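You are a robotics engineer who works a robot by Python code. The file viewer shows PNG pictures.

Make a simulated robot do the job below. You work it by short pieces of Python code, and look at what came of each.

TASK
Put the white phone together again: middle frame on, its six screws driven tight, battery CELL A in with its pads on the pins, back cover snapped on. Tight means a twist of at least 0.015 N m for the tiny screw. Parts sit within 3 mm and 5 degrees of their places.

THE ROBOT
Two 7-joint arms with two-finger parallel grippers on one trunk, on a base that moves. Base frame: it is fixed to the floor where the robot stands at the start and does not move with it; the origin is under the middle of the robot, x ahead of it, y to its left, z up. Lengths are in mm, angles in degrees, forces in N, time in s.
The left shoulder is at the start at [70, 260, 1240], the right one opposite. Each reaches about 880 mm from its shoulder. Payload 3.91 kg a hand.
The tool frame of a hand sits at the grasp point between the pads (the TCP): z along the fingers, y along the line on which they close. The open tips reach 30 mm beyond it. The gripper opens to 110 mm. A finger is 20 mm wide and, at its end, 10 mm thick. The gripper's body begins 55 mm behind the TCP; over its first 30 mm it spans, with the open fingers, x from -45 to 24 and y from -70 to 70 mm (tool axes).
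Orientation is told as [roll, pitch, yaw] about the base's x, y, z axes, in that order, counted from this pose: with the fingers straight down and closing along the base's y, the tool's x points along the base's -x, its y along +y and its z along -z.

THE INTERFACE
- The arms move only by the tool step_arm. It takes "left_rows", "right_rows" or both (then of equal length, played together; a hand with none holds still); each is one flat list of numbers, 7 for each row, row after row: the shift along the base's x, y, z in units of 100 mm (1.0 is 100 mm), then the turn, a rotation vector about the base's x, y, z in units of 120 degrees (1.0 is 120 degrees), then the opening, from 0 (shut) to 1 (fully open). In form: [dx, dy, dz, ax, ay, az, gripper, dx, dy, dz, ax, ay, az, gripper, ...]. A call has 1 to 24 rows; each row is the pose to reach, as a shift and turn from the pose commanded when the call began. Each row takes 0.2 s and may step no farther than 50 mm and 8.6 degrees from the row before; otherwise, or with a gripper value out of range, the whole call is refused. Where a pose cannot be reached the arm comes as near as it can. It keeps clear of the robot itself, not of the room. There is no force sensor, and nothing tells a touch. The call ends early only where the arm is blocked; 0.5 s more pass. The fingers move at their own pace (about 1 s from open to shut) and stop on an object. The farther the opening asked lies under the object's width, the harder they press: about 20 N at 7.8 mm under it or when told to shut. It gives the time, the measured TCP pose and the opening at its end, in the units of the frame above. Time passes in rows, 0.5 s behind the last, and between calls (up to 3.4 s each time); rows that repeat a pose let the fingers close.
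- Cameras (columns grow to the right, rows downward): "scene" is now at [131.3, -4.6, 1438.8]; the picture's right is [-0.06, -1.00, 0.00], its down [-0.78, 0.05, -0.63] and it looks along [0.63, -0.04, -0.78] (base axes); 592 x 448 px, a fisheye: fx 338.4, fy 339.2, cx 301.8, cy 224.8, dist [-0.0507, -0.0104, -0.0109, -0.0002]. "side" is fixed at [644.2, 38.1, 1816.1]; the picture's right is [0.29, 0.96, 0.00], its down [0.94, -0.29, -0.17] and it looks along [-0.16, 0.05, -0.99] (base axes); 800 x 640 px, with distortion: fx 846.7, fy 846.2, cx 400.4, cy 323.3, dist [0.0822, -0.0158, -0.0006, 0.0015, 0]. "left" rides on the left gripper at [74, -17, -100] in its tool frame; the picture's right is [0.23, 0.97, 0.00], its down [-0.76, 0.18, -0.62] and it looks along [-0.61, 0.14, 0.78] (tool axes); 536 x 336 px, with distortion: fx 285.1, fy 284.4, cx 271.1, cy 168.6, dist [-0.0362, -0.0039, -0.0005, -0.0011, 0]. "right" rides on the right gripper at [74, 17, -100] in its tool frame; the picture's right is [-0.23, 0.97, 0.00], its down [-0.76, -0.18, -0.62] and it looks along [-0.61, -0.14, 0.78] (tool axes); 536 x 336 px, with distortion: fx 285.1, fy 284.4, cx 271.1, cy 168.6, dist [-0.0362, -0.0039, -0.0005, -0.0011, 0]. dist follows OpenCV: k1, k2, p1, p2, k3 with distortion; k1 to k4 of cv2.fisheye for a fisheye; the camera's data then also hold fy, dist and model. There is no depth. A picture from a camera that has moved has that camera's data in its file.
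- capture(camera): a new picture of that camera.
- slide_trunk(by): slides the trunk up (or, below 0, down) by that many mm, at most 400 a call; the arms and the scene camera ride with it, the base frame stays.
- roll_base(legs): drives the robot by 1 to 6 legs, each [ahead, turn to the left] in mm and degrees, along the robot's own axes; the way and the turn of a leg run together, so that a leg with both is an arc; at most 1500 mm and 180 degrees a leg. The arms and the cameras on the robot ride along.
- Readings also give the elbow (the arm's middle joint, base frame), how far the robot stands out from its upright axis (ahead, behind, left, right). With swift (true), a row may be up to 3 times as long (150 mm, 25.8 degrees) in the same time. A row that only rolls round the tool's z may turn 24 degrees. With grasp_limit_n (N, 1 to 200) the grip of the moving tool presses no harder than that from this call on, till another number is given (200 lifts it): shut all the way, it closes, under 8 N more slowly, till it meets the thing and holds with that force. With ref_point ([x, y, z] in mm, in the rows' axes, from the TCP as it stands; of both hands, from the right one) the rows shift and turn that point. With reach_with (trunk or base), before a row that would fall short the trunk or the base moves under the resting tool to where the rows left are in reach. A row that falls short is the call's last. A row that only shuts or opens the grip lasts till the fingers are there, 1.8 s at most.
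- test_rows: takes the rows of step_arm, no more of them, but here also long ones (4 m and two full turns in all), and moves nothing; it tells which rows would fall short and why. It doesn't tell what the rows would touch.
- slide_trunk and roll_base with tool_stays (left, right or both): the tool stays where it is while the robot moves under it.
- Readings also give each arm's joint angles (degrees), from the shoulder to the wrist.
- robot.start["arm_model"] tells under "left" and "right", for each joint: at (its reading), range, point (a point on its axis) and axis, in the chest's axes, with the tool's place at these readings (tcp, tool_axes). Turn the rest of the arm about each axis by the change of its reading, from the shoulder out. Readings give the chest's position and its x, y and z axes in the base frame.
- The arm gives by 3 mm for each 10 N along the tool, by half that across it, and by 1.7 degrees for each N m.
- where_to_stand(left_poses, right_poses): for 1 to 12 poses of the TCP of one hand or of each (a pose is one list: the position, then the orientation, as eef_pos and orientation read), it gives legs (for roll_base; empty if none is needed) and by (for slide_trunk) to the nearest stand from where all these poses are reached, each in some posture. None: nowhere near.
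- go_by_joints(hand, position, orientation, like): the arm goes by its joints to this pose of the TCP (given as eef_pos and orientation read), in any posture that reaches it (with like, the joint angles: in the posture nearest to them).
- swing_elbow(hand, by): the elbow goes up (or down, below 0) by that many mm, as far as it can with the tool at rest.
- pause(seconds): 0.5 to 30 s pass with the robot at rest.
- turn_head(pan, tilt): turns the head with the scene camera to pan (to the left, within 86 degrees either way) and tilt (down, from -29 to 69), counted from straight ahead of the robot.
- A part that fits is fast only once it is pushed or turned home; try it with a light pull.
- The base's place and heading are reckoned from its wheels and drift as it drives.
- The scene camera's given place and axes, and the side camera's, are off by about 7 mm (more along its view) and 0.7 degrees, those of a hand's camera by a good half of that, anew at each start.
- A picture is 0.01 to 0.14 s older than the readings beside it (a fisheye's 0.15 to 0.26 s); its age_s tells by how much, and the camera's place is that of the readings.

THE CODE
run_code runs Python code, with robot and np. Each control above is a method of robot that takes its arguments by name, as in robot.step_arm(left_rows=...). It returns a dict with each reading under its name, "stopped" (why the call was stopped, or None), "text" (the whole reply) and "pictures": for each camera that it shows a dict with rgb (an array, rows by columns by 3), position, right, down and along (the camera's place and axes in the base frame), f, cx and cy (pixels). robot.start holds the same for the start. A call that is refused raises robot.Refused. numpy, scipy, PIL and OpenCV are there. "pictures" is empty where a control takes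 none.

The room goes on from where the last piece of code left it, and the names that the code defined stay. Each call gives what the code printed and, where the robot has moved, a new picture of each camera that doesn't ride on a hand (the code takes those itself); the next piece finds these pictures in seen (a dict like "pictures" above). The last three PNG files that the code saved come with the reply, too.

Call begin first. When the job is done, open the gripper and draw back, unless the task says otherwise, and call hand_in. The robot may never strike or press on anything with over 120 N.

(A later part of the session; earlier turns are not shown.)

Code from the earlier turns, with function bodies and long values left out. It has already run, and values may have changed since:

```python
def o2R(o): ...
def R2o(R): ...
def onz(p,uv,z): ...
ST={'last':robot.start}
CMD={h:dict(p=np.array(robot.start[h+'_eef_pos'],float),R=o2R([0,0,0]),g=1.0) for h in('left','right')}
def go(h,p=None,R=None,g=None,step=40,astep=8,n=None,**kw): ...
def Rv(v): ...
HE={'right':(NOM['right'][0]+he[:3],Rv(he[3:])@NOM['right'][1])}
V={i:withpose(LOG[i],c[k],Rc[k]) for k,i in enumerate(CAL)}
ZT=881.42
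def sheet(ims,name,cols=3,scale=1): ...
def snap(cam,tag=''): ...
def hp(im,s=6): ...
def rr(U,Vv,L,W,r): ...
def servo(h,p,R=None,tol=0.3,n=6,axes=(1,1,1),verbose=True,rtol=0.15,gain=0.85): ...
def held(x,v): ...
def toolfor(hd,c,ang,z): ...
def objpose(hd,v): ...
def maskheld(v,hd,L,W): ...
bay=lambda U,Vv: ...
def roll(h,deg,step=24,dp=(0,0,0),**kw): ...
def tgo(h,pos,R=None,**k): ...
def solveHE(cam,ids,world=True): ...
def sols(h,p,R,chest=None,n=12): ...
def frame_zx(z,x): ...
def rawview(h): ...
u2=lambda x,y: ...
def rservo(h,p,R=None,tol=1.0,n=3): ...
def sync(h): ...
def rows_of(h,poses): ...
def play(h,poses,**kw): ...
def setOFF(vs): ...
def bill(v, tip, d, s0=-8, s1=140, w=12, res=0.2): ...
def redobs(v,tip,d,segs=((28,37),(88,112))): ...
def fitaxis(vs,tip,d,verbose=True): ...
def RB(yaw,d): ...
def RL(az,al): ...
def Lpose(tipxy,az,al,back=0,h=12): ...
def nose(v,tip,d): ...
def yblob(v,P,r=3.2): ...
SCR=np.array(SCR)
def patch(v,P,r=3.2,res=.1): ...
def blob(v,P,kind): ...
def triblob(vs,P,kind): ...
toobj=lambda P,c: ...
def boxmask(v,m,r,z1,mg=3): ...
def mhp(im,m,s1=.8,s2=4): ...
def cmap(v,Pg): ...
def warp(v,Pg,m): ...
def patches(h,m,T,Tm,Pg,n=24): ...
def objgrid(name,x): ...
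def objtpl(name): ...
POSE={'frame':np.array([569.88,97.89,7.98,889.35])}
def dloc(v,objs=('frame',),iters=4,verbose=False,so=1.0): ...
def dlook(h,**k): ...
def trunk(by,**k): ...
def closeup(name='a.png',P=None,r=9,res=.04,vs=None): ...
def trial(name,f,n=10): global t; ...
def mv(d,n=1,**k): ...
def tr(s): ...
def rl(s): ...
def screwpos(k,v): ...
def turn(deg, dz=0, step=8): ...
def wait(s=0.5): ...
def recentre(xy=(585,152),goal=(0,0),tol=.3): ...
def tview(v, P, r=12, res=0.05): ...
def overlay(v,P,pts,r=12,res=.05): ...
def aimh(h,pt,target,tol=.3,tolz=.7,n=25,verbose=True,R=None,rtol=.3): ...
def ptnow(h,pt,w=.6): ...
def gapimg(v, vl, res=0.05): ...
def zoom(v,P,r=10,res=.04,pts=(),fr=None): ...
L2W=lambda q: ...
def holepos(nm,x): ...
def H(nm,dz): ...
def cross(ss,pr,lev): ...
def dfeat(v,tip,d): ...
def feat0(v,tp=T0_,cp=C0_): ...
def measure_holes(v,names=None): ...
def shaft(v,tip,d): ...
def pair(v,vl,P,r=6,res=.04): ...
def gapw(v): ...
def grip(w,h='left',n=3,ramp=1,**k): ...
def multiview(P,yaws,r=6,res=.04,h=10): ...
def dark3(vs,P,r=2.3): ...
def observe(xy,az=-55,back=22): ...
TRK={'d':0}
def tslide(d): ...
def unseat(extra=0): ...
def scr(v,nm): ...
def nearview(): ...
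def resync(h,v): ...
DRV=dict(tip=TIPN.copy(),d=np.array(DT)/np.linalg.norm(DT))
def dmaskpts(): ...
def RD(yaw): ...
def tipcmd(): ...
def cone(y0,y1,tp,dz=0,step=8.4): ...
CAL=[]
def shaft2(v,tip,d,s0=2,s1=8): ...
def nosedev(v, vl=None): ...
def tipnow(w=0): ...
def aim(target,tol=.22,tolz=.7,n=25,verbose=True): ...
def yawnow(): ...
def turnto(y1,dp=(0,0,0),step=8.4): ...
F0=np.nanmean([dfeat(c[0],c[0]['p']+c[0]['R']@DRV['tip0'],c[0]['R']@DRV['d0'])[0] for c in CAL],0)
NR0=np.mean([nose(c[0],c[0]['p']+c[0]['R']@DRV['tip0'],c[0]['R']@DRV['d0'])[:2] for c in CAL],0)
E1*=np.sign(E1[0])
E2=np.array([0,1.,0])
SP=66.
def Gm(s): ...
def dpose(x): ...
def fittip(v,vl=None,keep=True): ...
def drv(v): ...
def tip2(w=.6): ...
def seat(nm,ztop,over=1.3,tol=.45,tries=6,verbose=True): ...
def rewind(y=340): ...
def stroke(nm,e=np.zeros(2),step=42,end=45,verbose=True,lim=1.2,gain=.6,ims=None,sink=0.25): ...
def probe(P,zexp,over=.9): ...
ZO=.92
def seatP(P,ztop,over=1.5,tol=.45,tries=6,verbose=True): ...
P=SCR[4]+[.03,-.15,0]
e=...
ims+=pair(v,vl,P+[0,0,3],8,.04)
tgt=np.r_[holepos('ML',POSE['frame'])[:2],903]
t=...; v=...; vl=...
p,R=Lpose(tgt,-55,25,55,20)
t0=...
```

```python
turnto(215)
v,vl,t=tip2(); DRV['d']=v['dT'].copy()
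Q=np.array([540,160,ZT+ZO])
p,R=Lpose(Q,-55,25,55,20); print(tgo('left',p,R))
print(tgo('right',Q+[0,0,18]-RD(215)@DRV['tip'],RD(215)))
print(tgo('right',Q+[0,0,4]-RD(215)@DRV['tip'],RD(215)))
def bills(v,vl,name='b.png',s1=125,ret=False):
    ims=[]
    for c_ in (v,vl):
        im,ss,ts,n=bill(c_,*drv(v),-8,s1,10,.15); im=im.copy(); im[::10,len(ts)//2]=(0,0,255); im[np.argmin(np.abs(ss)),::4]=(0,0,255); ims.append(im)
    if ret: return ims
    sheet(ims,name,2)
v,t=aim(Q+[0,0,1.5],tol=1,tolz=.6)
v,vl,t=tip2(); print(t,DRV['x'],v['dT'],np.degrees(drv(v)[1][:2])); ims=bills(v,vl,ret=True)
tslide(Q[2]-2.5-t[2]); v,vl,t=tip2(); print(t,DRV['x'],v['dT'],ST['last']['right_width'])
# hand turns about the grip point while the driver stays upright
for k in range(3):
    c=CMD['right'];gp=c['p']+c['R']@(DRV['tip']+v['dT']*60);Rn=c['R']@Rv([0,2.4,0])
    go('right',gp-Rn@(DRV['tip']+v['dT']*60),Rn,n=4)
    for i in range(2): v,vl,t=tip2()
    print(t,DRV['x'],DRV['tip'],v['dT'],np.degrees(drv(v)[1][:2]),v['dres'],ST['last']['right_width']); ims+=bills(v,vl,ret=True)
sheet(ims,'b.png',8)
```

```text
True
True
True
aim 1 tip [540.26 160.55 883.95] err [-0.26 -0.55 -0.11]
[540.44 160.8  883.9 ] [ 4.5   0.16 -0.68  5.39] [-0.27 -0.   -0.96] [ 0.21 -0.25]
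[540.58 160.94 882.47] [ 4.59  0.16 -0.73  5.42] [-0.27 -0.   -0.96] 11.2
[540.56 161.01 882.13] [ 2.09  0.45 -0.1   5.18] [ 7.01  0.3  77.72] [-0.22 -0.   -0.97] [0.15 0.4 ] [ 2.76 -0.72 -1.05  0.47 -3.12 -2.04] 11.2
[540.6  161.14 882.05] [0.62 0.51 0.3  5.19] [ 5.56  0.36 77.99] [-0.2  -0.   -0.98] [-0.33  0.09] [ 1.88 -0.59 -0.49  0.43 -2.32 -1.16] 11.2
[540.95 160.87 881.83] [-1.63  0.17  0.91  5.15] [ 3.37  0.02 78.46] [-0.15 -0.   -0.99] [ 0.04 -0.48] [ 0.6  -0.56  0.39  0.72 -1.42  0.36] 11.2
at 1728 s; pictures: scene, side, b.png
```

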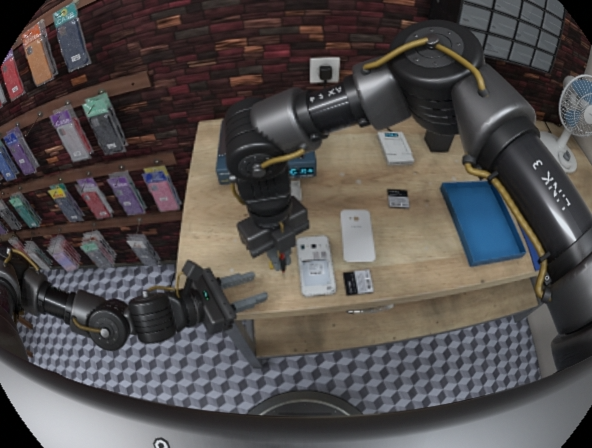

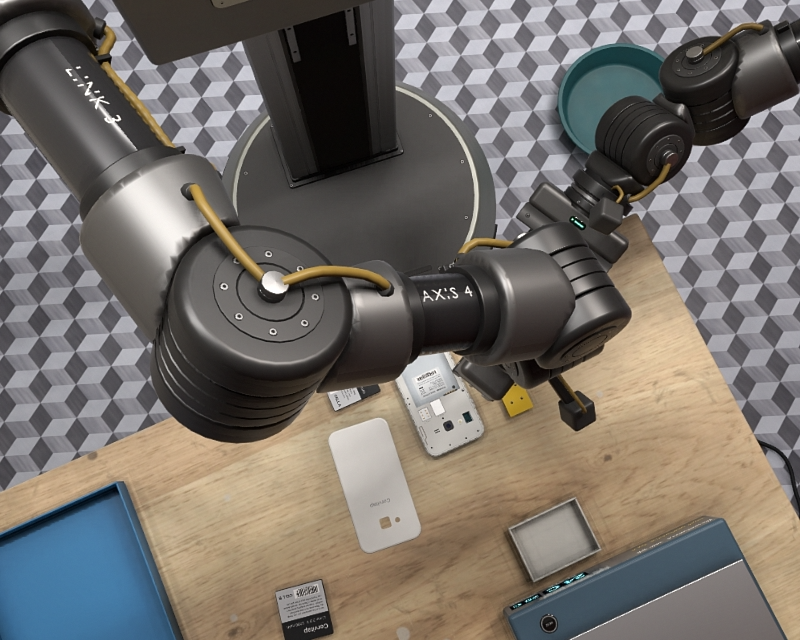

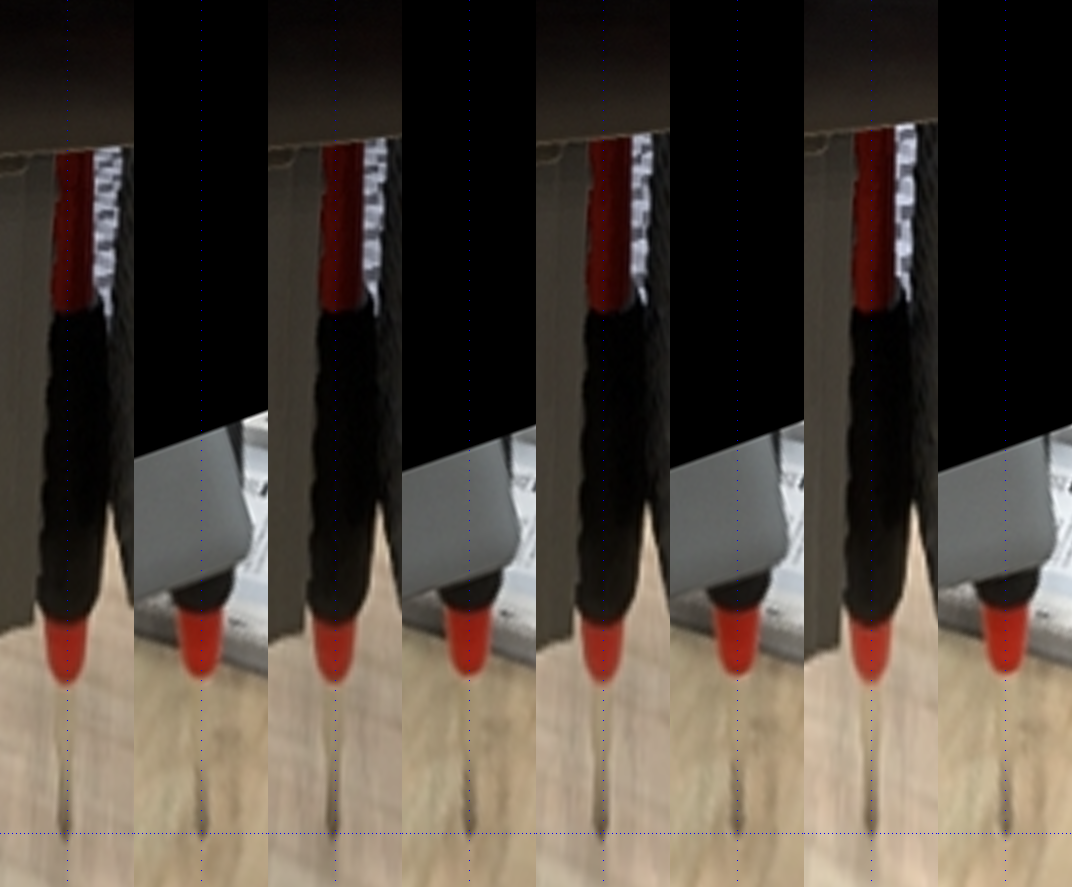

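```python
def _te(c,tp,d,s):
    c=c-(tp+d*s);m=c-d*(c@d); return (c@d)/np.linalg.norm(m)
cam0=HE['right'][0];TE0={s:_te(cam0,DRV['tip0'],DRV['d0'],s) for s in(31,38,84)};print(TE0)
RE={38:(38-F0[1])/TE0[38],84:(84-F0[4])/TE0[84],31:2.36};print(RE)
def fittip(v,vl=None,keep=True,x0=None,loose=1.):
    x0=(DRV['x'] if x0 is None else x0).copy();x=x0.copy();cam=HE['right'][0]
    def srow(c,tp,d,s):
        c=c-(tp+d*s);m=c-d*(c@d); return (d-m/(m@m)*(c@d))@Gm(s),(c@d)/np.linalg.norm(m)
    for it in range(5):
        tp,d=dpose(x);T,D=v['p']+v['R']@tp,v['R']@d;f,n=dfeat(v,T,D);n=v['R'].T@n
        dte={s:RE[s]*(_te(cam,tp,d,s)-TE0[s]) for s in TE0}
        tilt={s:np.array([RE[s]*(1+TE0[s]**2)/SP,0,-RE[s]*(1+TE0[s]**2)/SP,0])*0 for s in TE0}
        J=[srow(cam,tp,d,38)[0],srow(cam,tp,d,84)[0]];r=[f[1]-F0[1]+dte[38],f[4]-F0[4]+dte[84]];sg=[.09,.05]
        o=nose(v,T,D)
        if o is not None and o[3]>30: J+=[n@Gm(31),srow(cam,tp,d,31)[0]];r+=[o[0]-NR0[0],o[1]-NR0[1]+dte[31]];sg+=[.06,.12]
        # the apparent offsets depend on x too
        for row,s in((0,38),(1,84),(3,31)):
            if row<len(J): J[row]=J[row]-np.array([RE[s]*(_te(cam,*dpose(x+.01*e),s)-_te(cam,tp,d,s))/.01 for e in np.eye(4)])
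        o=nose(vl,T,D) if vl else None
        if o is not None and o[3]>40:
            row,te=srow(v['R'].T@(vl['position']-v['p']),tp,d,31)
            J+=[(v['R'].T@o[2])@Gm(31),row];r+=[o[0]-.15,o[1]-(31.6-2.36*te)];sg+=[.08,.12]
        r=np.array(r);w=np.isfinite(r)/np.array(sg);r=np.nan_to_num(r);pw=np.array([1/.8,1/.15,1/.15,1/.15] if vl else [1/.8,1/.15,1/.06,1/.08])/loose
        A=np.vstack([np.array(J)*w[:,None],np.diag(pw)]);b=np.r_[r*w,pw*(x0-x)]
        dx=np.linalg.lstsq(A,b,rcond=None)[0];x=x+dx
        if np.abs(dx).max()<.03: break
    v['tipT'],v['dT']=dpose(x);v['x_']=x;v['dres']=(b-A@dx)[:-4]
    if keep: DRV['x']=x;DRV['tip']=v['tipT'].copy()
    return x
ids=sorted(k for k in V if k>=CAL[0][0]['id'] and 'x_' in V[k] and k+1 in V and V[k+1]['cam']=='left')
for k in ids:
    a,b=V[k],V[k+1];xo=a['x_'].copy();x=fittip(a,b,False,xo,loose=5);t=drv(a)[0]
    if t[2]<892: print(k,round(R2o(a['R'])[2]%360),t,x,a['dres'].round(1))
```

```text
{31: np.float64(1.3080953257714683), 38: np.float64(1.2414470692578832), 84: np.float64(0.8034728121686111)}
{38: np.float64(5.560547214903349), 84: np.float64(7.051007903585447), 31: 2.36}
1138 341 [579.84 129.57 891.29] [0.77 0.17 0.14 0.06] [ 0.4 -0.1 -0.2 -0.1  0.3 -0.2]
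1140 299 [579.29 128.7  891.11] [ 0.54  0.21 -0.02 -0.15] [ 0.2 -0.   0.6  0.2 -0.8 -0.4]
1142 257 [579.41 128.87 891.33] [0.46 0.12 0.22 0.13] [ 0.9 -0.2  0.2  0.3 -1.  -1. ]
1144 215 [579.42 129.96 891.36] [ 0.51 -0.01  0.14  0.06] [ 0.7 -0.2 -0.3  0.2 -0.8 -0.8]
1146 173 [579.78 129.4  891.31] [0.79 0.15 0.06 0.07] [ 0.7 -0.1 -0.1 -0.5 -0.2 -0.1]
1148 131 [579.78 130.04 891.24] [ 1.19  0.19 -0.06 -0.01] [ 0.   0.   0.1 -0.   0.2 -0. ]
1150 88 [580.44 129.13 891.22] [1.35 0.23 0.01 0.05] [ 0.1 -0.   0.  -0.1  0.  -0. ]
1152 46 [579.9  129.76 891.24] [0.76 0.11 0.09 0.13] [ 0. -0. -0. -0. -0.  0.]
1180 340 [579.3  129.23 891.19] [0.71 0.06 0.23 0.08] [ 0.2 -0.1 -0.2  0.2  0.4 -0.3]
1195 340 [580.03 129.58 891.18] [0.63 0.04 0.22 0.07] [ 0.4 -0.1 -0.2 -0.1  0.3 -0.1]
1197 299 [579.75 129.25 891.02] [ 0.17  0.14  0.08 -0.02] [-0.  -0.   0.7  0.4 -1.  -0.4]
1199 257 [579.25 129.3  891.11] [0.14 0.2  0.22 0.2 ] [ 0.7 -0.2  0.1  0.4 -0.8 -0.9]
1201 214 [578.97 129.84 891.19] [-0.19  0.06  0.08  0.1 ] [ 1.  -0.2 -0.4  0.2 -1.1 -1. ]
1203 173 [579.27 129.98 891.09] [-0.12  0.02  0.06  0.15] [ 0.4 -0.1 -0.  -0.3 -0.   0. ]
1205 130 [579.29 129.93 891.01] [-0.54 -0.1   0.23  0.04] [ 0.7 -0.1  0.4 -0.7  0.5  0.1]
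1207 88 [579.72 129.96 891.01] [-1.25  0.2   0.23  0.18] [ 1.5 -0.3  0.1 -1.3  0.3  0. ]
1209 46 [580.1  129.53 890.91] [-0.4  -0.15  0.03  0.21] [ 1.1 -0.2  0.2 -0.6  0.4 -0.3]
1220 340 [579.9  129.29 890.91] [-0.38 -0.02  0.2   0.16] [ 0.6 -0.1 -0.2 -0.3  0.3 -0.2]
1222 299 [579.65 129.04 890.79] [-0.18 -0.02  0.04  0.06] [ 0.4 -0.1  0.8  0.  -1.2 -0.4]
1224 256 [579.41 128.87 891.02] [-0.37 -0.13  0.3   0.38] [ 1.5 -0.3  0.2 -0.2 -1.1 -1. ]
1226 214 [579.17 129.62 891.02] [-0.99 -0.21  0.29  0.28] [ 1.4 -0.3 -0.3 -0.5 -0.9 -0.7]
1228 172 [579.34 130.28 890.89] [-0.84 -0.17  0.17  0.25] [ 1.1 -0.2 -0.1 -1.  -0.1  0. ]
1230 131 [579.61 130.26 890.85] [-1.13 -0.06  0.22  0.21] [ 1.6 -0.3  0.5 -1.6  0.6  0.1]
1232 88 [579.93 130.45 890.78] [-0.5  -0.1   0.19  0.22] [ 1.1 -0.2  0.2 -0.9  0.3 -0.1]
1234 46 [580.22 128.61 890.77] [-0.8   0.36  0.3   1.61] [ 1.  -0.2  0.  -0.8  0.2  0. ]
1266 340 [578.98 130.28 890.73] [-1.22  0.26  0.47  1.77] [ 1.  -0.2 -0.4 -0.5  0.6 -0.3]
1270 340 [579.84 130.   890.75] [-1.32  0.1   0.53  1.86] [ 0.9 -0.2 -0.3 -0.5  0.5 -0.1]
1272 340 [579.86 130.02 890.77] [-1.33  0.1   0.55  1.88] [ 1.  -0.2 -0.3 -0.5  0.6 -0.3]
1274 340 [579.83 130.04 890.76] [-1.28  0.12  0.53  1.88] [ 0.9 -0.2 -0.2 -0.6  0.4 -0.1]
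1276 316 [579.79 129.18 890.31] [-1.45  0.17  0.05  1.49] [ 1.  -0.2  0.4 -1.2 -0.6  0.1]
1278 291 [579.66 129.31 890.54] [-1.24  0.19  0.22  1.69] [ 1.  -0.2  0.8 -0.2 -1.2 -0.7]
1280 266 [579.12 130.12 890.72] [-1.25  0.31  0.49  1.97] [ 1.3 -0.3  0.3  0.2 -1.2 -1.2]
1282 240 [579.12 130.28 890.84] [-0.48  0.7   0.49  2.53] [ 1.4 -0.3 -0.1  0.2 -1.2 -1.2]
1284 215 [579.66 130.19 890.8 ] [-0.55  0.57  0.34  2.36] [ 1.2 -0.3 -0.4  0.  -1.1 -1. ]
1286 190 [579.87 130.43 890.76] [0.25 0.26 0.3  2.78] [ 0.5 -0.1 -0.1 -0.3 -0.2 -0.1]
1288 166 [580.13 130.6  890.73] [-0.03  0.02  0.27  2.85] [ 0.7 -0.1 -0.1 -0.6 -0.2 -0. ]
1290 140 [580.07 129.91 890.66] [-0.79  0.09  0.41  2.89] [ 1.4 -0.3  0.1 -1.3  0.1  0.1]
1292 116 [579.98 129.5  890.59] [-0.21  0.21  0.35  2.96] [ 0.8 -0.1  0.1 -0.7  0.2  0. ]
1294 90 [581.14 129.8  890.63] [1.19 0.04 0.23 3.26] [ 0.6 -0.1  0.  -0.5  0.1  0. ]
1310 215 [580.02 129.79 890.81] [ 1.19 -0.1   0.31  3.28] [ 0.9 -0.2 -0.3  0.  -0.8 -0.7]
1312 215 [579.98 129.77 890.77] [ 1.14 -0.11  0.35  3.26] [ 1.  -0.2 -0.3 -0.1 -0.8 -0.8]
1323 215 [584.43 128.81 890.2 ] [ 1.2  -0.08  0.39  3.35] [ 0.7 -0.2 -0.3  0.2 -0.8 -0.7]
1325 215 [584.42 128.8  890.18] [ 1.18 -0.08  0.4   3.35] [ 0.8 -0.2 -0.3  0.2 -0.8 -0.8]
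1338 215 [579.56 129.77 890.8 ] [ 1.17 -0.08  0.29  3.27] [ 0.8 -0.2 -0.2  0.  -0.6 -0.6]
1340 215 [579.57 129.8  890.79] [ 1.19 -0.08  0.27  3.26] [ 0.6 -0.2 -0.3  0.2 -0.7 -0.7]
1350 271 [573.87 184.41 889.46] [1.13 0.25 0.5  3.44] [ 0.9 -0.2  0.3 -0.3 -0.6 -0.4]
1352 253 [574.04 184.7  889.47] [1.15 0.35 0.5  3.45] [ 1.3 -0.3  0.1 -0.1 -0.9 -1. ]
1354 236 [573.47 185.17 889.56] [1.43 0.19 0.51 3.85] [ 1.4 -0.3 -0.1 -0.1 -1.  -1. ]
1356 220 [572.68 184.23 889.56] [1.48 0.09 0.49 3.83] [ 0.9 -0.3 -0.4  0.5 -1.1 -1.2]
1358 203 [573.65 184.99 889.51] [1.44 0.23 0.48 3.84] [ 1.1 -0.3 -0.6  0.2 -1.2 -1. ]
1360 186 [577.11 184.76 890.06] [ 4.05  0.32 -0.18  5.11] [ 0.  -0.1 -0.6  0.7 -0.9 -0.7]
1376 216 [540.24 160.54 883.51] [4.22 0.26 0.1  4.98] [ 0.5 -0.2 -0.8  1.4 -1.5 -1.7]
1378 216 [540.39 160.65 882.06] [4.29 0.28 0.04 4.98] [ 0.4 -0.2 -0.7  1.5 -1.5 -1.6]
1380 216 [540.42 160.82 882.03] [1.92 0.5  0.45 5.06] [ 0.6 -0.2 -0.6  1.  -1.3 -1.3]
1382 216 [540.45 160.86 882.03] [1.93 0.51 0.43 5.06] [ 0.6 -0.2 -0.6  0.9 -1.3 -1.3]
1384 216 [540.5  161.01 882.01] [0.53 0.54 0.59 5.16] [ 0.9 -0.3 -0.5  0.6 -1.3 -1.2]
1386 216 [540.53 161.06 882.05] [0.52 0.53 0.62 5.19] [ 0.8 -0.2 -0.5  0.5 -1.2 -1.1]
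1388 216 [540.9  160.92 882.02] [-1.59  0.12  0.93  5.35] [ 1.3 -0.3 -0.5  0.1 -1.3 -1.1]
1390 216 [540.91 160.92 882.04] [-1.62  0.1   0.96  5.35] [ 1.3 -0.3 -0.5  0.1 -1.2 -1.1]
at 1728 s; pictures: none, as the robot has not moved
```

```python
for i in range(2): fittip(v,vl,loose=5)
c=CMD['right'];gp=c['p']+c['R']@(DRV['tip']+v['dT']*56);Rn=c['R']@Rv([0,-1.6,0])
go('right',gp-Rn@(DRV['tip']+v['dT']*56),Rn,n=4)
v,vl,t=tip2(); print(t,DRV['x'],DRV['tip'],v['dT'])
for k in range(6):
    tslide(-1.5); v,vl,t=tip2(); fittip(v,vl,loose=3); t=drv(v)[0]
    print(TRK['d'].round(1),t,DRV['x'],DRV['tip'],v['dT'],ST['last']['right_width'],'press',(v['p']-CMD['right']['p']).round(1))
    if np.hypot(*(t-Q)[:2])>4 or abs(DRV['x'][0])>4: break
bills(v,vl)
tslide(-TRK['d']-4)
```

```text
[541.05 160.7  882.05] [-1.22 -0.08  0.89  5.38] [ 3.72 -0.23 78.16] [-0.16  0.   -0.99]
-5.6 [540.99 160.76 882.04] [-0.92 -0.05  0.82  5.36] [ 4.02 -0.2  78.12] [-0.16  0.   -0.99] 11.2 press [ 2.6 -0.7  4.8]
-7.1 [541.03 160.68 882.03] [-0.83 -0.27  0.86  5.45] [ 4.1  -0.42 78.01] [-0.17  0.   -0.99] 11.2 press [ 2.8 -1.1  6.1]
-8.6 [540.87 160.73 882.02] [-0.61 -0.06  0.8   6.76] [ 4.06 -0.21 76.68] [-0.17  0.   -0.99] 11.2 press [ 2.4 -1.   6.3]
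-10.1 [540.77 160.95 881.98] [-0.97  0.38  0.86  7.41] [ 3.58  0.23 76.11] [-0.16 -0.   -0.99] 11.2 press [ 2.4 -0.2  7.1]
-11.6 [540.91 160.78 881.87] [-1.03  0.07  0.9   9.18] [ 3.18 -0.08 74.39] [-0.16 -0.   -0.99] 11.2 press [ 2.7 -0.6  6.8]
-13.1 [540.88 160.76 881.89] [-0.96  0.04  0.92  9.27] [ 3.23 -0.11 74.28] [-0.16 -0.   -0.99] 11.2 press [ 2.8 -0.6  8.2]
at 1738 s; pictures: scene, side, b.png
```

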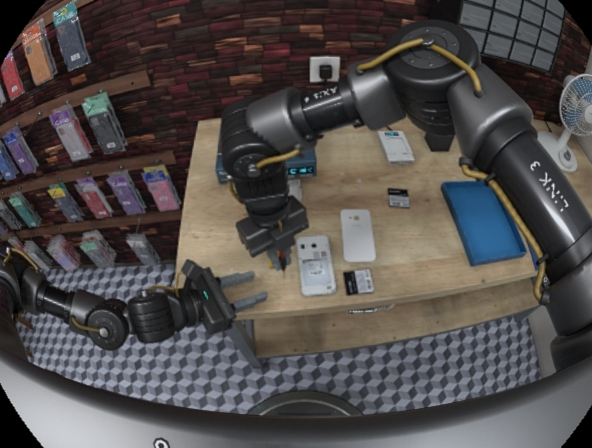

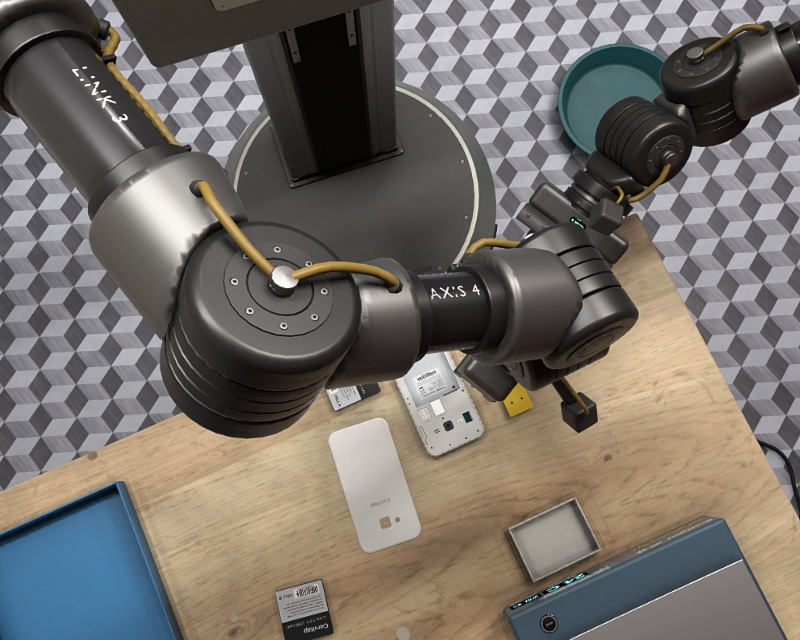

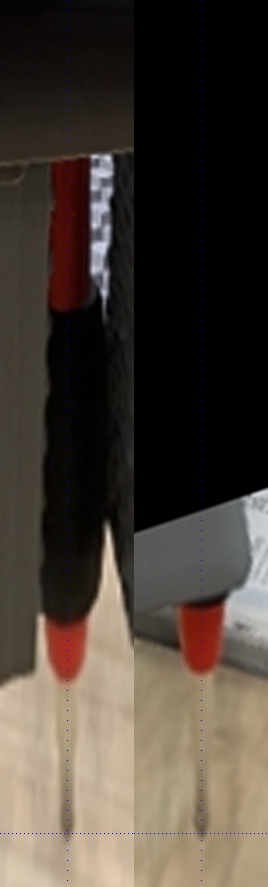

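```python
print(TRK)
for d in (-8,-2.5):
    tslide(d); v,vl,t=tip2(); fittip(v,vl,loose=3); t=drv(v)[0]
    print(TRK['d'].round(1),t,DRV['x'],DRV['tip'],v['dT'],ST['last']['right_width'],'press',(v['p']-CMD['right']['p']).round(1))
unseat(6); v,vl,t=tip2(); fittip(v,vl,loose=3); print(t,DRV['x'],DRV['tip'],v['dT'],'press',(v['p']-CMD['right']['p']).round(1))
DRV['d']=v['dT'].copy(); resync('right',v)
tgt=np.r_[holepos('ML',POSE['frame'])[:2],901]
tgo('right',CMD['right']['p']+[0,0,18])
print(tgo('right',tgt-RD(215)@DRV['tip'],RD(215)))
p,R=Lpose(tgt,-55,25,55,20); print(tgo('left',p,R))
CAL2=[]
for y1 in (350,310,270,225,180,135,90,45):
    turnto(y1); v,vl,t=tip2(.7); CAL2.append((v,vl)); print(y1,t-tgt,DRV['x'],v['dres'].round(1))
ims=[]
for k in (0,1):
  for pr in CAL2:
    v=pr[0];c_=pr[k]
    im,ss,ts,n=bill(c_,*drv(v),-8,42,7,.1); im=im.copy(); im[::10,len(ts)//2]=(0,0,255); im[np.argmin(np.abs(ss)),::4]=(0,0,255); ims.append(im)
sheet(ims,'b.png',8,1.2)
```

```text
{'d': np.float64(-4.0)}
-12.0 [540.63 160.31 881.88] [-1.02  0.3   0.89  9.37] [ 3.16  0.15 74.2 ] [-0.16 -0.   -0.99] 11.2 press [ 2.4 -0.8  7. ]
-14.5 [540.62 160.39 881.68] [-0.98  0.29  0.78  9.98] [ 3.08  0.14 73.59] [-0.16 -0.   -0.99] 11.2 press [ 2.4 -0.8  8.7]
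[540.32 159.59 895.78] [-1.02  0.31  0.81 10.02] [ 3.03  0.16 73.56] [-0.16 -0.   -0.99] press [ 2.  -1.6  2.3]
True
True
350 [ 0.05  1.57 -1.11] [-1.06  0.38  0.84 10.  ] [-0.9  0.1 -0.2  0.8]
310 [ 1.74  0.45 -0.99] [-0.94  0.38  0.88 10.  ] [-1.1  0.2  0.7  0.8 -0.9  0.3]
270 [ 0.86  1.46 -0.45] [-0.65  0.36  0.88  9.89] [ 1.8 -0.6  1.2  3.5 -4.  -5.2]
225 [ 0.49  0.75 -0.26] [-0.87  0.21  0.86  9.94] [ 0.3 -0.1  0.2  1.4 -1.1 -1.3]
180 [ 0.1   1.57 -0.65] [-0.73  0.2   1.   10.11] [ 0.1 -0.3  0.   0.5 -0.6  0.9]
135 [ 0.17  1.54 -1.04] [-0.76  0.21  1.03 10.11] [ 0.3 -0.1 -0.1 -0.3 -0.1  0.2]
90 [ 0.43  1.96 -0.6 ] [-0.62  0.24  1.12 10.14] [-0.2 -0.1 -0.1  0.3  0.2  0.4]
45 [ 1.37  1.84 -1.22] [-0.61  0.3   1.14 10.16] [-0.7  0.1 -0.3  0.6 -0.   0.2]
at 1766 s; pictures: scene, side, b.png
```

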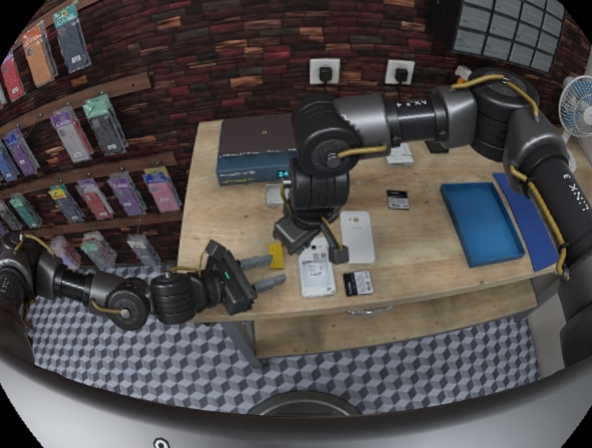

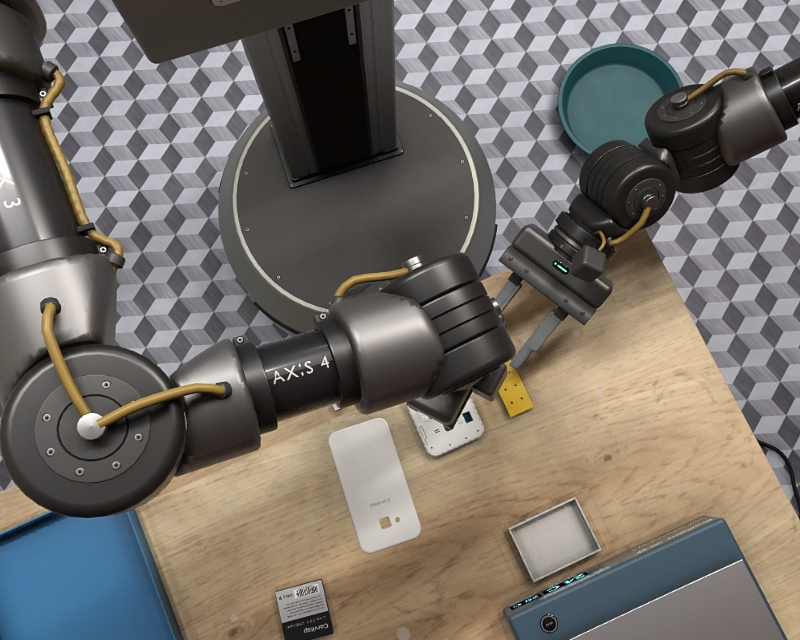

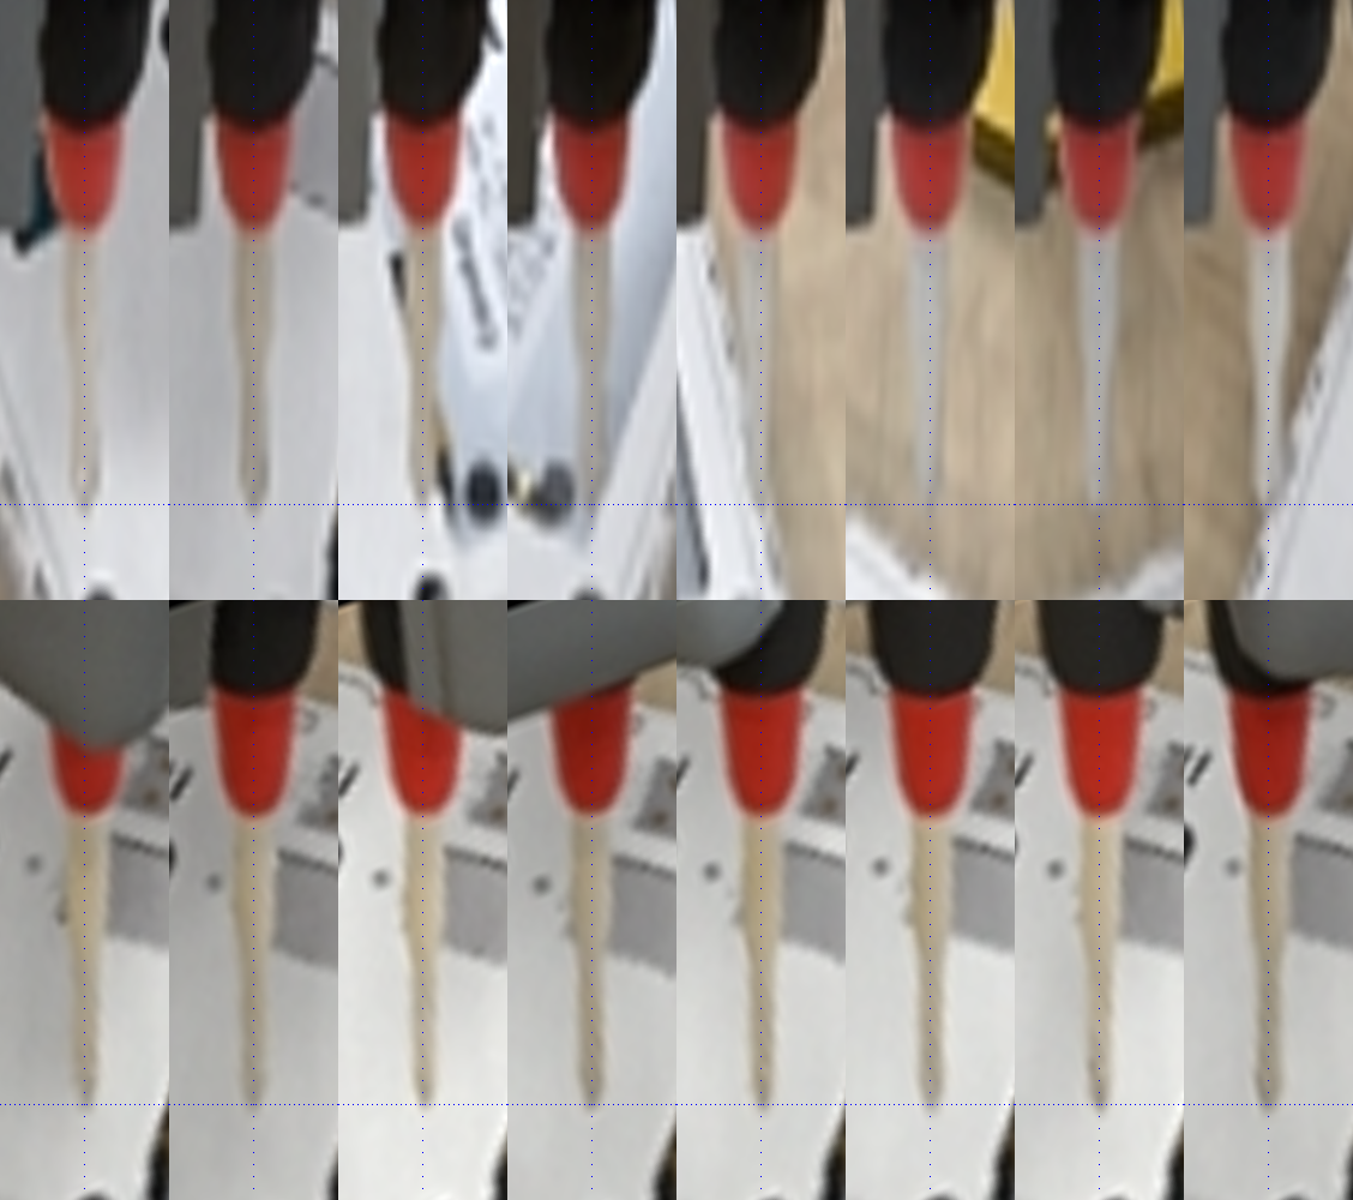

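```python
def nose2(v,tip,d):
    im,ss,ts,n=bill(v,tip,d,18,32,7,.1);f=im.astype(float);red=(f[...,0]-f[...,1])/(f[...,0]+25)
    w=np.clip((red-.25)/.2,0,1);k=(ss>25.5)&(ss<28.5)
    if w[k].sum()*.01<8: return None
    tc=(w[k].sum(0)@ts)/w[k].sum();c=np.abs(ts-tc)<.9;pr=f[...,1][:,c].mean(1)
    lev=(np.median(pr[(ss>26)&(ss<28)])+np.median(pr[(ss>20)&(ss<22)]))/2;kk=(ss<28)&(ss>20)
    return tc,cross(ss[kk],pr[kk],lev),n,w[k].sum()*.01
xc=np.array([-.85,.27,.95,10.05]);tp,d=dpose(xc);rows=[]
for v,vl in CAL2:
    T,D=v['p']+v['R']@tp,v['R']@d;a=shaft2(vl,T,D);o=nose2(vl,T,D);ar=shaft2(v,T,D);orr=nose2(v,T,D)
    te=_te(vl['position'],T,D,26)
    print(round(R2o(v['R'])[2]%360),'L',np.round([a[0],a[1],o[0],o[1],te,o[3]],2),'R',np.round([ar[0],ar[1],ar[3],orr[0],orr[1]],2),dfeat(v,T,D)[0])
    rows.append((v['R'].T@a[2],a[0],o[0],o[1]))
A=np.array([[r[0]@E1,r[0]@E2,1] for r in rows])
for j in(1,2,3):
    b=np.array([r[j] for r in rows]);x=np.linalg.lstsq(A,b,rcond=None)[0];print(x,b-A@x)
```

```text
351 L [-0.23 -0.24  0.12 24.25  0.75 14.96] R [-0.16 -0.53 37.68 -0.17 23.06] [  0.58  31.31   2.14 119.01  78.67]
311 L [-0.22 -0.32 -0.04 24.07  0.74 15.04] R [-0.13 -0.57 52.2  -0.09 23.01] [  0.63  31.19   1.7  117.12  78.65]
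271 L [-0.11 -0.41  0.03 24.09  0.73 14.9 ] R [  0.89   0.65 107.54  -0.04  22.97] [  0.6   31.22   1.49 119.93  78.6 ]
226 L [-0.04 -0.41 -0.01 24.22  0.73 14.87] R [ 0.64 -0.38 54.64 -0.02 22.95] [  0.71  31.27  -0.37 116.83  78.63]
181 L [-0.07 -0.26  0.01 24.23  0.74 14.93] R [ 0.87  0.39 37.88  0.01 22.89] [ 0.68 31.25  0.39   nan 78.69]
136 L [-0.04 -0.14  0.07 24.22  0.74 14.92] R [ 0.91 -1.8   4.28  0.02 22.86] [  0.6   31.25   1.46 119.19  78.64]
90 L [-0.   -0.2   0.24 24.35  0.75 14.68] R [ 3.44  1.68  3.97 -0.01 22.82] [  0.59  31.1    2.14 117.38  78.63]
45 L [ 0.21 -0.32  0.35 24.22  0.75 14.63] R [ 1.12  0.21 51.18 -0.03 22.72] [  0.61  31.04   2.17 114.14  78.64]
[ 0.03  0.11 -0.06] [-0.14 -0.06  0.05  0.08 -0.03 -0.07 -0.05  0.21]
[0.14 0.08 0.1 ] [-0.04 -0.09  0.07  0.04 -0.01 -0.07  0.    0.1 ]
[ 0.03  0.09 24.21] [ 0.07 -0.06 -0.03  0.06  0.01 -0.07  0.06 -0.04]
at 1766 s; pictures: none, as the robot has not moved
```

```python
xc=np.array([-.77,.37,.95,10.05]);tpc,dc=dpose(xc)
TE0={s:_te(cam0,tpc,dc,s) for s in(26,38,84)};RE={38:5.5,84:6.5,26:2.3}
F0=np.nanmean([dfeat(v,v['p']+v['R']@tpc,v['R']@dc)[0] for v,_ in CAL2],0);NR0=np.mean([nose2(v,v['p']+v['R']@tpc,v['R']@dc)[:2] for v,_ in CAL2],0);print(F0,NR0,TE0)
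def fittip(v,vl=None,keep=True,x0=None,loose=1.):
    x0=(DRV['x'] if x0 is None else x0).copy();x=x0.copy();cam=HE['right'][0]
    def srow(c,tp,d,s):
        c=c-(tp+d*s);m=c-d*(c@d); return (d-m/(m@m)*(c@d))@Gm(s),(c@d)/np.linalg.norm(m)
    for it in range(5):
        tp,d=dpose(x);T,D=v['p']+v['R']@tp,v['R']@d;f,n=dfeat(v,T,D);n=v['R'].T@n
        dte={s:RE[s]*(_te(cam,tp,d,s)-TE0[s]) for s in TE0}
        Js=lambda s: srow(cam,tp,d,s)[0]-np.array([RE[s]*(_te(cam,*dpose(x+.01*e),s)-_te(cam,tp,d,s))/.01 for e in np.eye(4)])
        J=[Js(38),Js(84)];r=[f[1]-F0[1]+dte[38],f[4]-F0[4]+dte[84]];sg=[.1,.05]
        o=nose2(v,T,D)
        if o is not None: J+=[n@Gm(27),Js(26)];r+=[o[0]-NR0[0],o[1]-NR0[1]+dte[26]];sg+=[.06,.12]
        o=nose2(vl,T,D) if vl else None
        if o is not None and o[3]>12:
            row,te=srow(v['R'].T@(vl['position']-v['p']),tp,d,26)
            J+=[(v['R'].T@o[2])@Gm(27),row];r+=[o[0]-.05,o[1]-(24.21-2.3*(te-.74))];sg+=[.08,.1]
        r=np.array(r);w=np.isfinite(r)/np.array(sg);r=np.nan_to_num(r);pw=np.array([1/.7,1/.15,1/.1,1/.1] if vl else [1/.5,1/.15,1/.05,1/.05])/loose
        A=np.vstack([np.array(J)*w[:,None],np.diag(pw)]);b=np.r_[r*w,pw*(x0-x)]
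        dx=np.linalg.lstsq(A,b,rcond=None)[0];x=x+dx
        if np.abs(dx).max()<.03: break
    v['tipT'],v['dT']=dpose(x);v['x_']=x;v['dres']=(b-A@dx)[:-4]
    if keep: DRV['x']=x;DRV['tip']=v['tipT'].copy()
    return x
for a,b in CAL2: print(fittip(a,b,False,xc),end='')
DRV['x']=xc.copy();DRV['tip']=tpc.copy();DRV['d']=dc.copy();ZO=.65
P=SCR[4]+[.03,-.15,0]
turnto(250)
p,R=Lpose(P,-55,25,55,20); print(tgo('left',p,R))
print(tgo('right',np.r_[P[:2],896]-CMD['right']['R']@DRV['tip']))
ims=[]
for k in range(5):
    v,vl,t=seatP(P,889.55,1.5); e=(t-P)[:2]; a=pair(v,vl,P+[0,0,2],5,.05)
    turnto(yawnow()-18,np.r_[-.5*e,0],step=4.5); v,vl,t=tip2(); e=(t-P)[:2]; print(yawnow(),e,t[2].round(2),DRV['x']); a+=pair(v,vl,P+[0,0,2],5,.05)
    unseat(); tslide(3.5); v,vl,t=tip2(); a+=pair(v,vl,P+[0,0,2],5,.05); ims+=a; o=yblob(vl,SCR[4]); print('blob',onz(vl,o[0],888.35) if o else None)
    if o is None or np.linalg.norm(onz(vl,o[0],888.35)-P)>.7: break
    unseat()
sheet(ims,'a.png',6)
```

```text
[  0.68  31.27   1.42 118.19  78.63] [ 0.03 22.99] {26: np.float64(1.326830307542667), 38: np.float64(1.208844155739085), 84: np.float64(0.7565639071586863)}
[-0.82  0.43  0.99 10.14][-0.79  0.41  0.92 10.03][-0.83  0.33  0.92 10.  ][-0.81  0.33  0.94 10.04][-0.73  0.31  0.92 10.05][-0.76  0.31  0.94 10.04][-0.61  0.37  1.02 10.07][-0.5   0.38  1.02 10.06]True
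True
seat [ 0.49 -0.33] 889.11 [-0.29  0.37  1.01 10.02]
seat [-0.02 -0.87] 889.15 [-0.27  0.37  1.02 10.05]
seat [0.23 0.21] 889.15 [-0.24  0.38  1.04 10.05]
232 [-0.13 -0.07] 889.23 [-0.22  0.37  1.04 10.07]
blob [573.87 184.4  888.35]
seat [ 0.06 -0.49] 889.24 [-0.22  0.35  1.05 10.07]
seat [0.15 0.14] 889.24 [-0.17  0.36  1.04 10.08]
214 [-0.05  0.73] 889.27 [-0.21  0.35  1.08 10.07]
blob [573.88 184.48 888.35]
seat [-0.89  0.44] 889.26 [-0.2   0.35  1.1  10.1 ]
seat [0.27 0.02] 889.25 [-0.23  0.33  1.1  10.09]
196 [ 1.08 -0.42] 889.33 [-0.13  0.33  1.04 10.14]
blob [573.92 184.42 888.35]
seat [ 0.12 -0.24] 889.26 [-0.13  0.33  1.03 10.12]
178 [0.46 0.17] 889.33 [-0.03  0.33  0.98 10.16]
blob [573.7  184.46 888.35]
seat [ 0.32 -0.74] 889.29 [-0.01  0.33  0.95 10.15]
seat [0.02 0.13] 889.28 [-0.02  0.33  0.96 10.14]
160 [0.54 0.92] 889.28 [-0.05  0.31  0.98 10.14]
blob [573.75 184.47 888.35]
at 1939 s; pictures: scene, side, a.png
```

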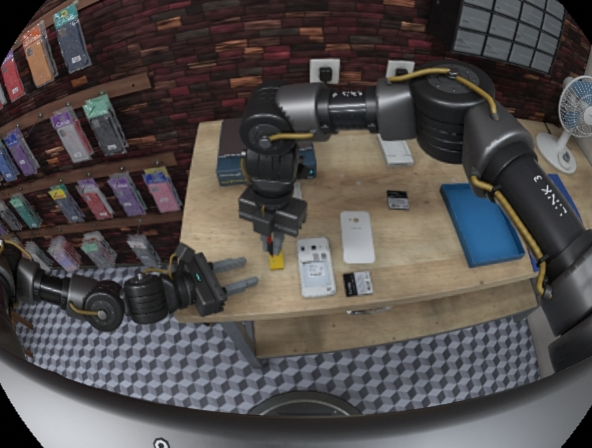

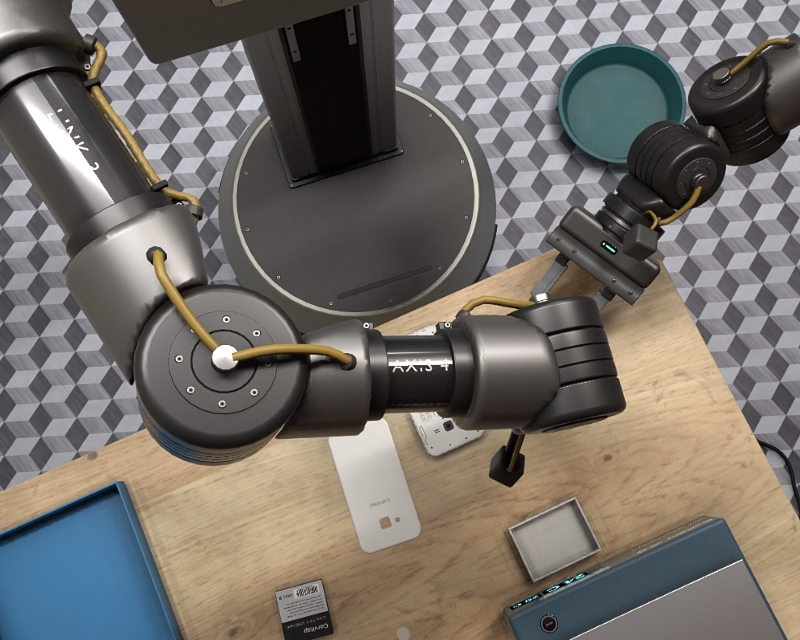

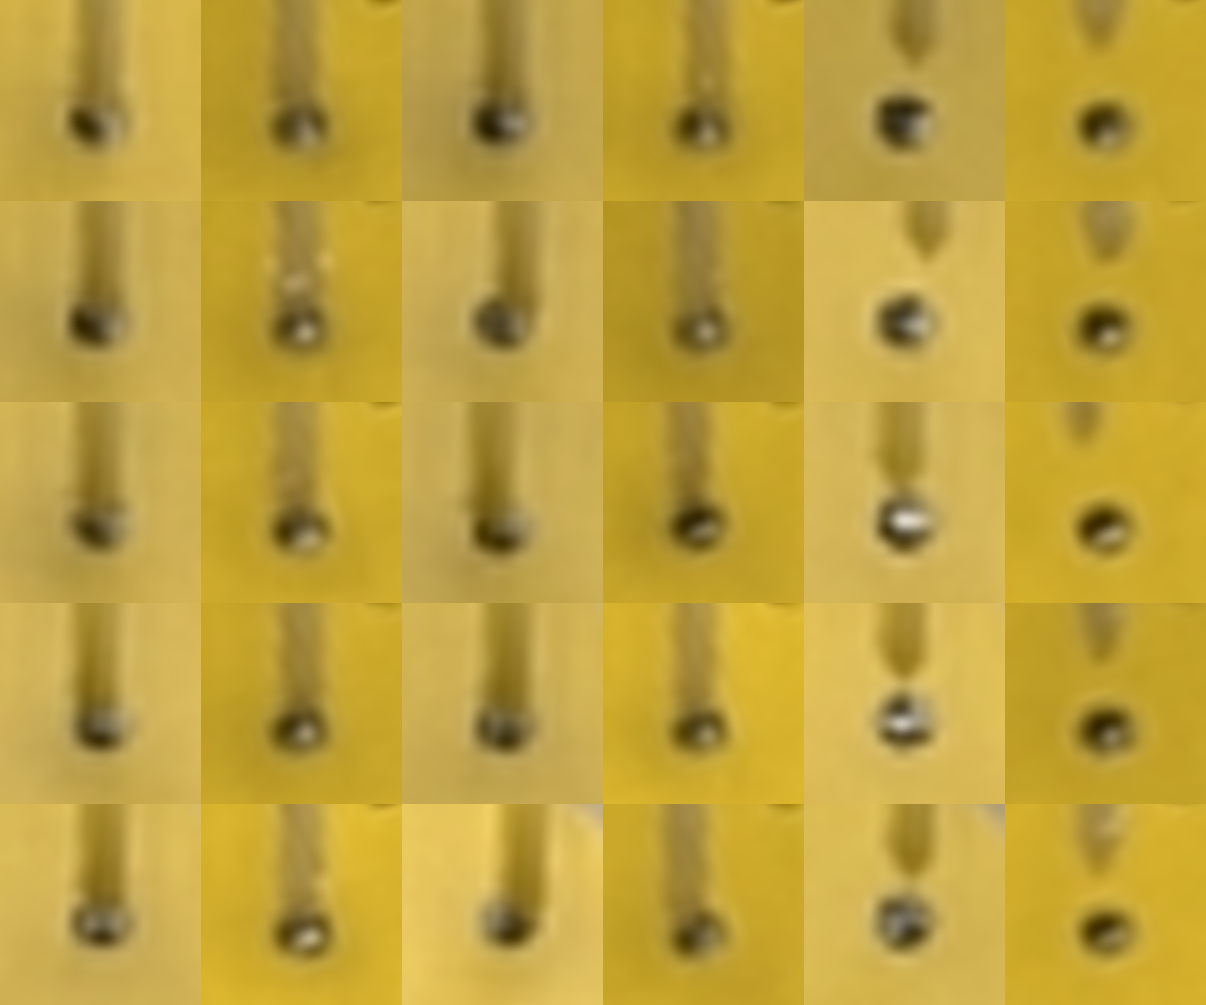

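```python
unseat(6)
tgt=np.r_[holepos('ML',POSE['frame'])[:2],896]
print(tgo('right',tgt-CMD['right']['R']@DRV['tip']))
p,R=Lpose(tgt,-55,25,55,20); print(tgo('left',p,R))
HIST={'ML':[]}
def drive(nm,ztop,over=3.,y0=340,end=46,step=42,ims=None,verbose=True):
    if abs(yawnow()-y0)>1: rewind(y0)
    rec=[]
    for tr_ in range(4):
        v,vl,t=seat(nm,ztop,over=over,tol=.55,verbose=verbose); e=(t-scr(v,nm))[:2]; rec.append((yawnow(),*e,t[2]))
        v,vl,t,o=stroke(nm,e,step=step,end=end,ims=ims,verbose=verbose); rec+=o.tolist()
        if yawnow()-end<25: break
        unseat(1)
    HIST.setdefault(nm,[]).append(np.array(rec)); return v,vl,t
ims=[]
for k in range(2): v,vl,t=drive('ML',890.5,ims=ims)
sheet(ims,'a.png',7)
```

```text
True
True
seat [0.06 0.17] 890.45 [ 0.01  0.33  1.13 10.12]
   298 [-0.31  0.22] 890.4 [ 0.08  0.38  1.1  10.1 ] [570.46  98.06   7.8 ] 11.5 1308.2 press 2.1
   256 [-0.2   0.32] 890.39 [ 0.1   0.41  1.07 10.12] [570.36  98.1    7.77] 11.3 1308.5 press 2.1
   214 [-1.33 -0.11] 890.43 [ 0.12  0.42  1.06 10.1 ] [570.28  98.06   7.82] 11.3 1304.3 press 2.2
seat [ 0. -0.] 890.45 [ 0.14  0.43  1.06 10.1 ]
   172 [ 0.28 -0.16] 890.43 [ 0.25  0.48  0.99 10.14] [570.21  98.11   7.79] 11.3 1309.5 press 3.0
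   130 [ 0.31 -0.37] 890.3 [ 0.29  0.6   1.03 10.13] [570.24  98.27   7.82] 11.3 1306.5 press 2.9
   88 [ 0.36 -0.03] 890.3 [ 0.67  0.65  1.08 10.19] [570.27  98.54   7.81] 11.3 1313.0 press 2.8
   46 [-0.46 -0.39] 890.33 [ 0.7   0.63  1.13 10.21] [570.18  98.65   7.74] 11.3 1314.4 press 2.8
seat [0.09 0.16] 890.32 [ 1.    0.4   1.25 10.18]
   298 [0.06 0.08] 890.23 [ 1.06  0.39  1.23 10.13] [570.16  98.67   7.76] 11.3 1314.1 press 2.8
   256 [-0.64  0.04] 890.18 [ 1.25  0.6   1.13 10.16] [569.95  98.55   7.76] 11.6 1311.0 press 2.8
   214 [-0.55 -0.36] 890.17 [ 1.27  0.62  1.08 10.18] [569.91  98.5    7.78] 11.6 1311.1 press 2.8
   172 [0.78 0.34] 890.18 [ 1.33  0.67  1.01 10.22] [569.87  98.55   7.77] 11.6 1303.9 press 2.8
   130 [0.42 0.15] 890.06 [ 1.38  0.74  1.06 10.22] [569.84  98.61   7.74] 11.6 1303.0 press 2.7
   88 [ 0.4  -0.27] 890.05 [ 1.6   0.79  1.12 10.28] [569.8   98.71   7.8 ] 11.6 1306.4 press 2.7
   46 [ 0.07 -0.19] 890.1 [ 1.87  0.75  1.14 10.33] [569.84  98.91   7.79] 11.6 1310.2 press 2.7
at 2010 s; pictures: scene, side, a.png
```

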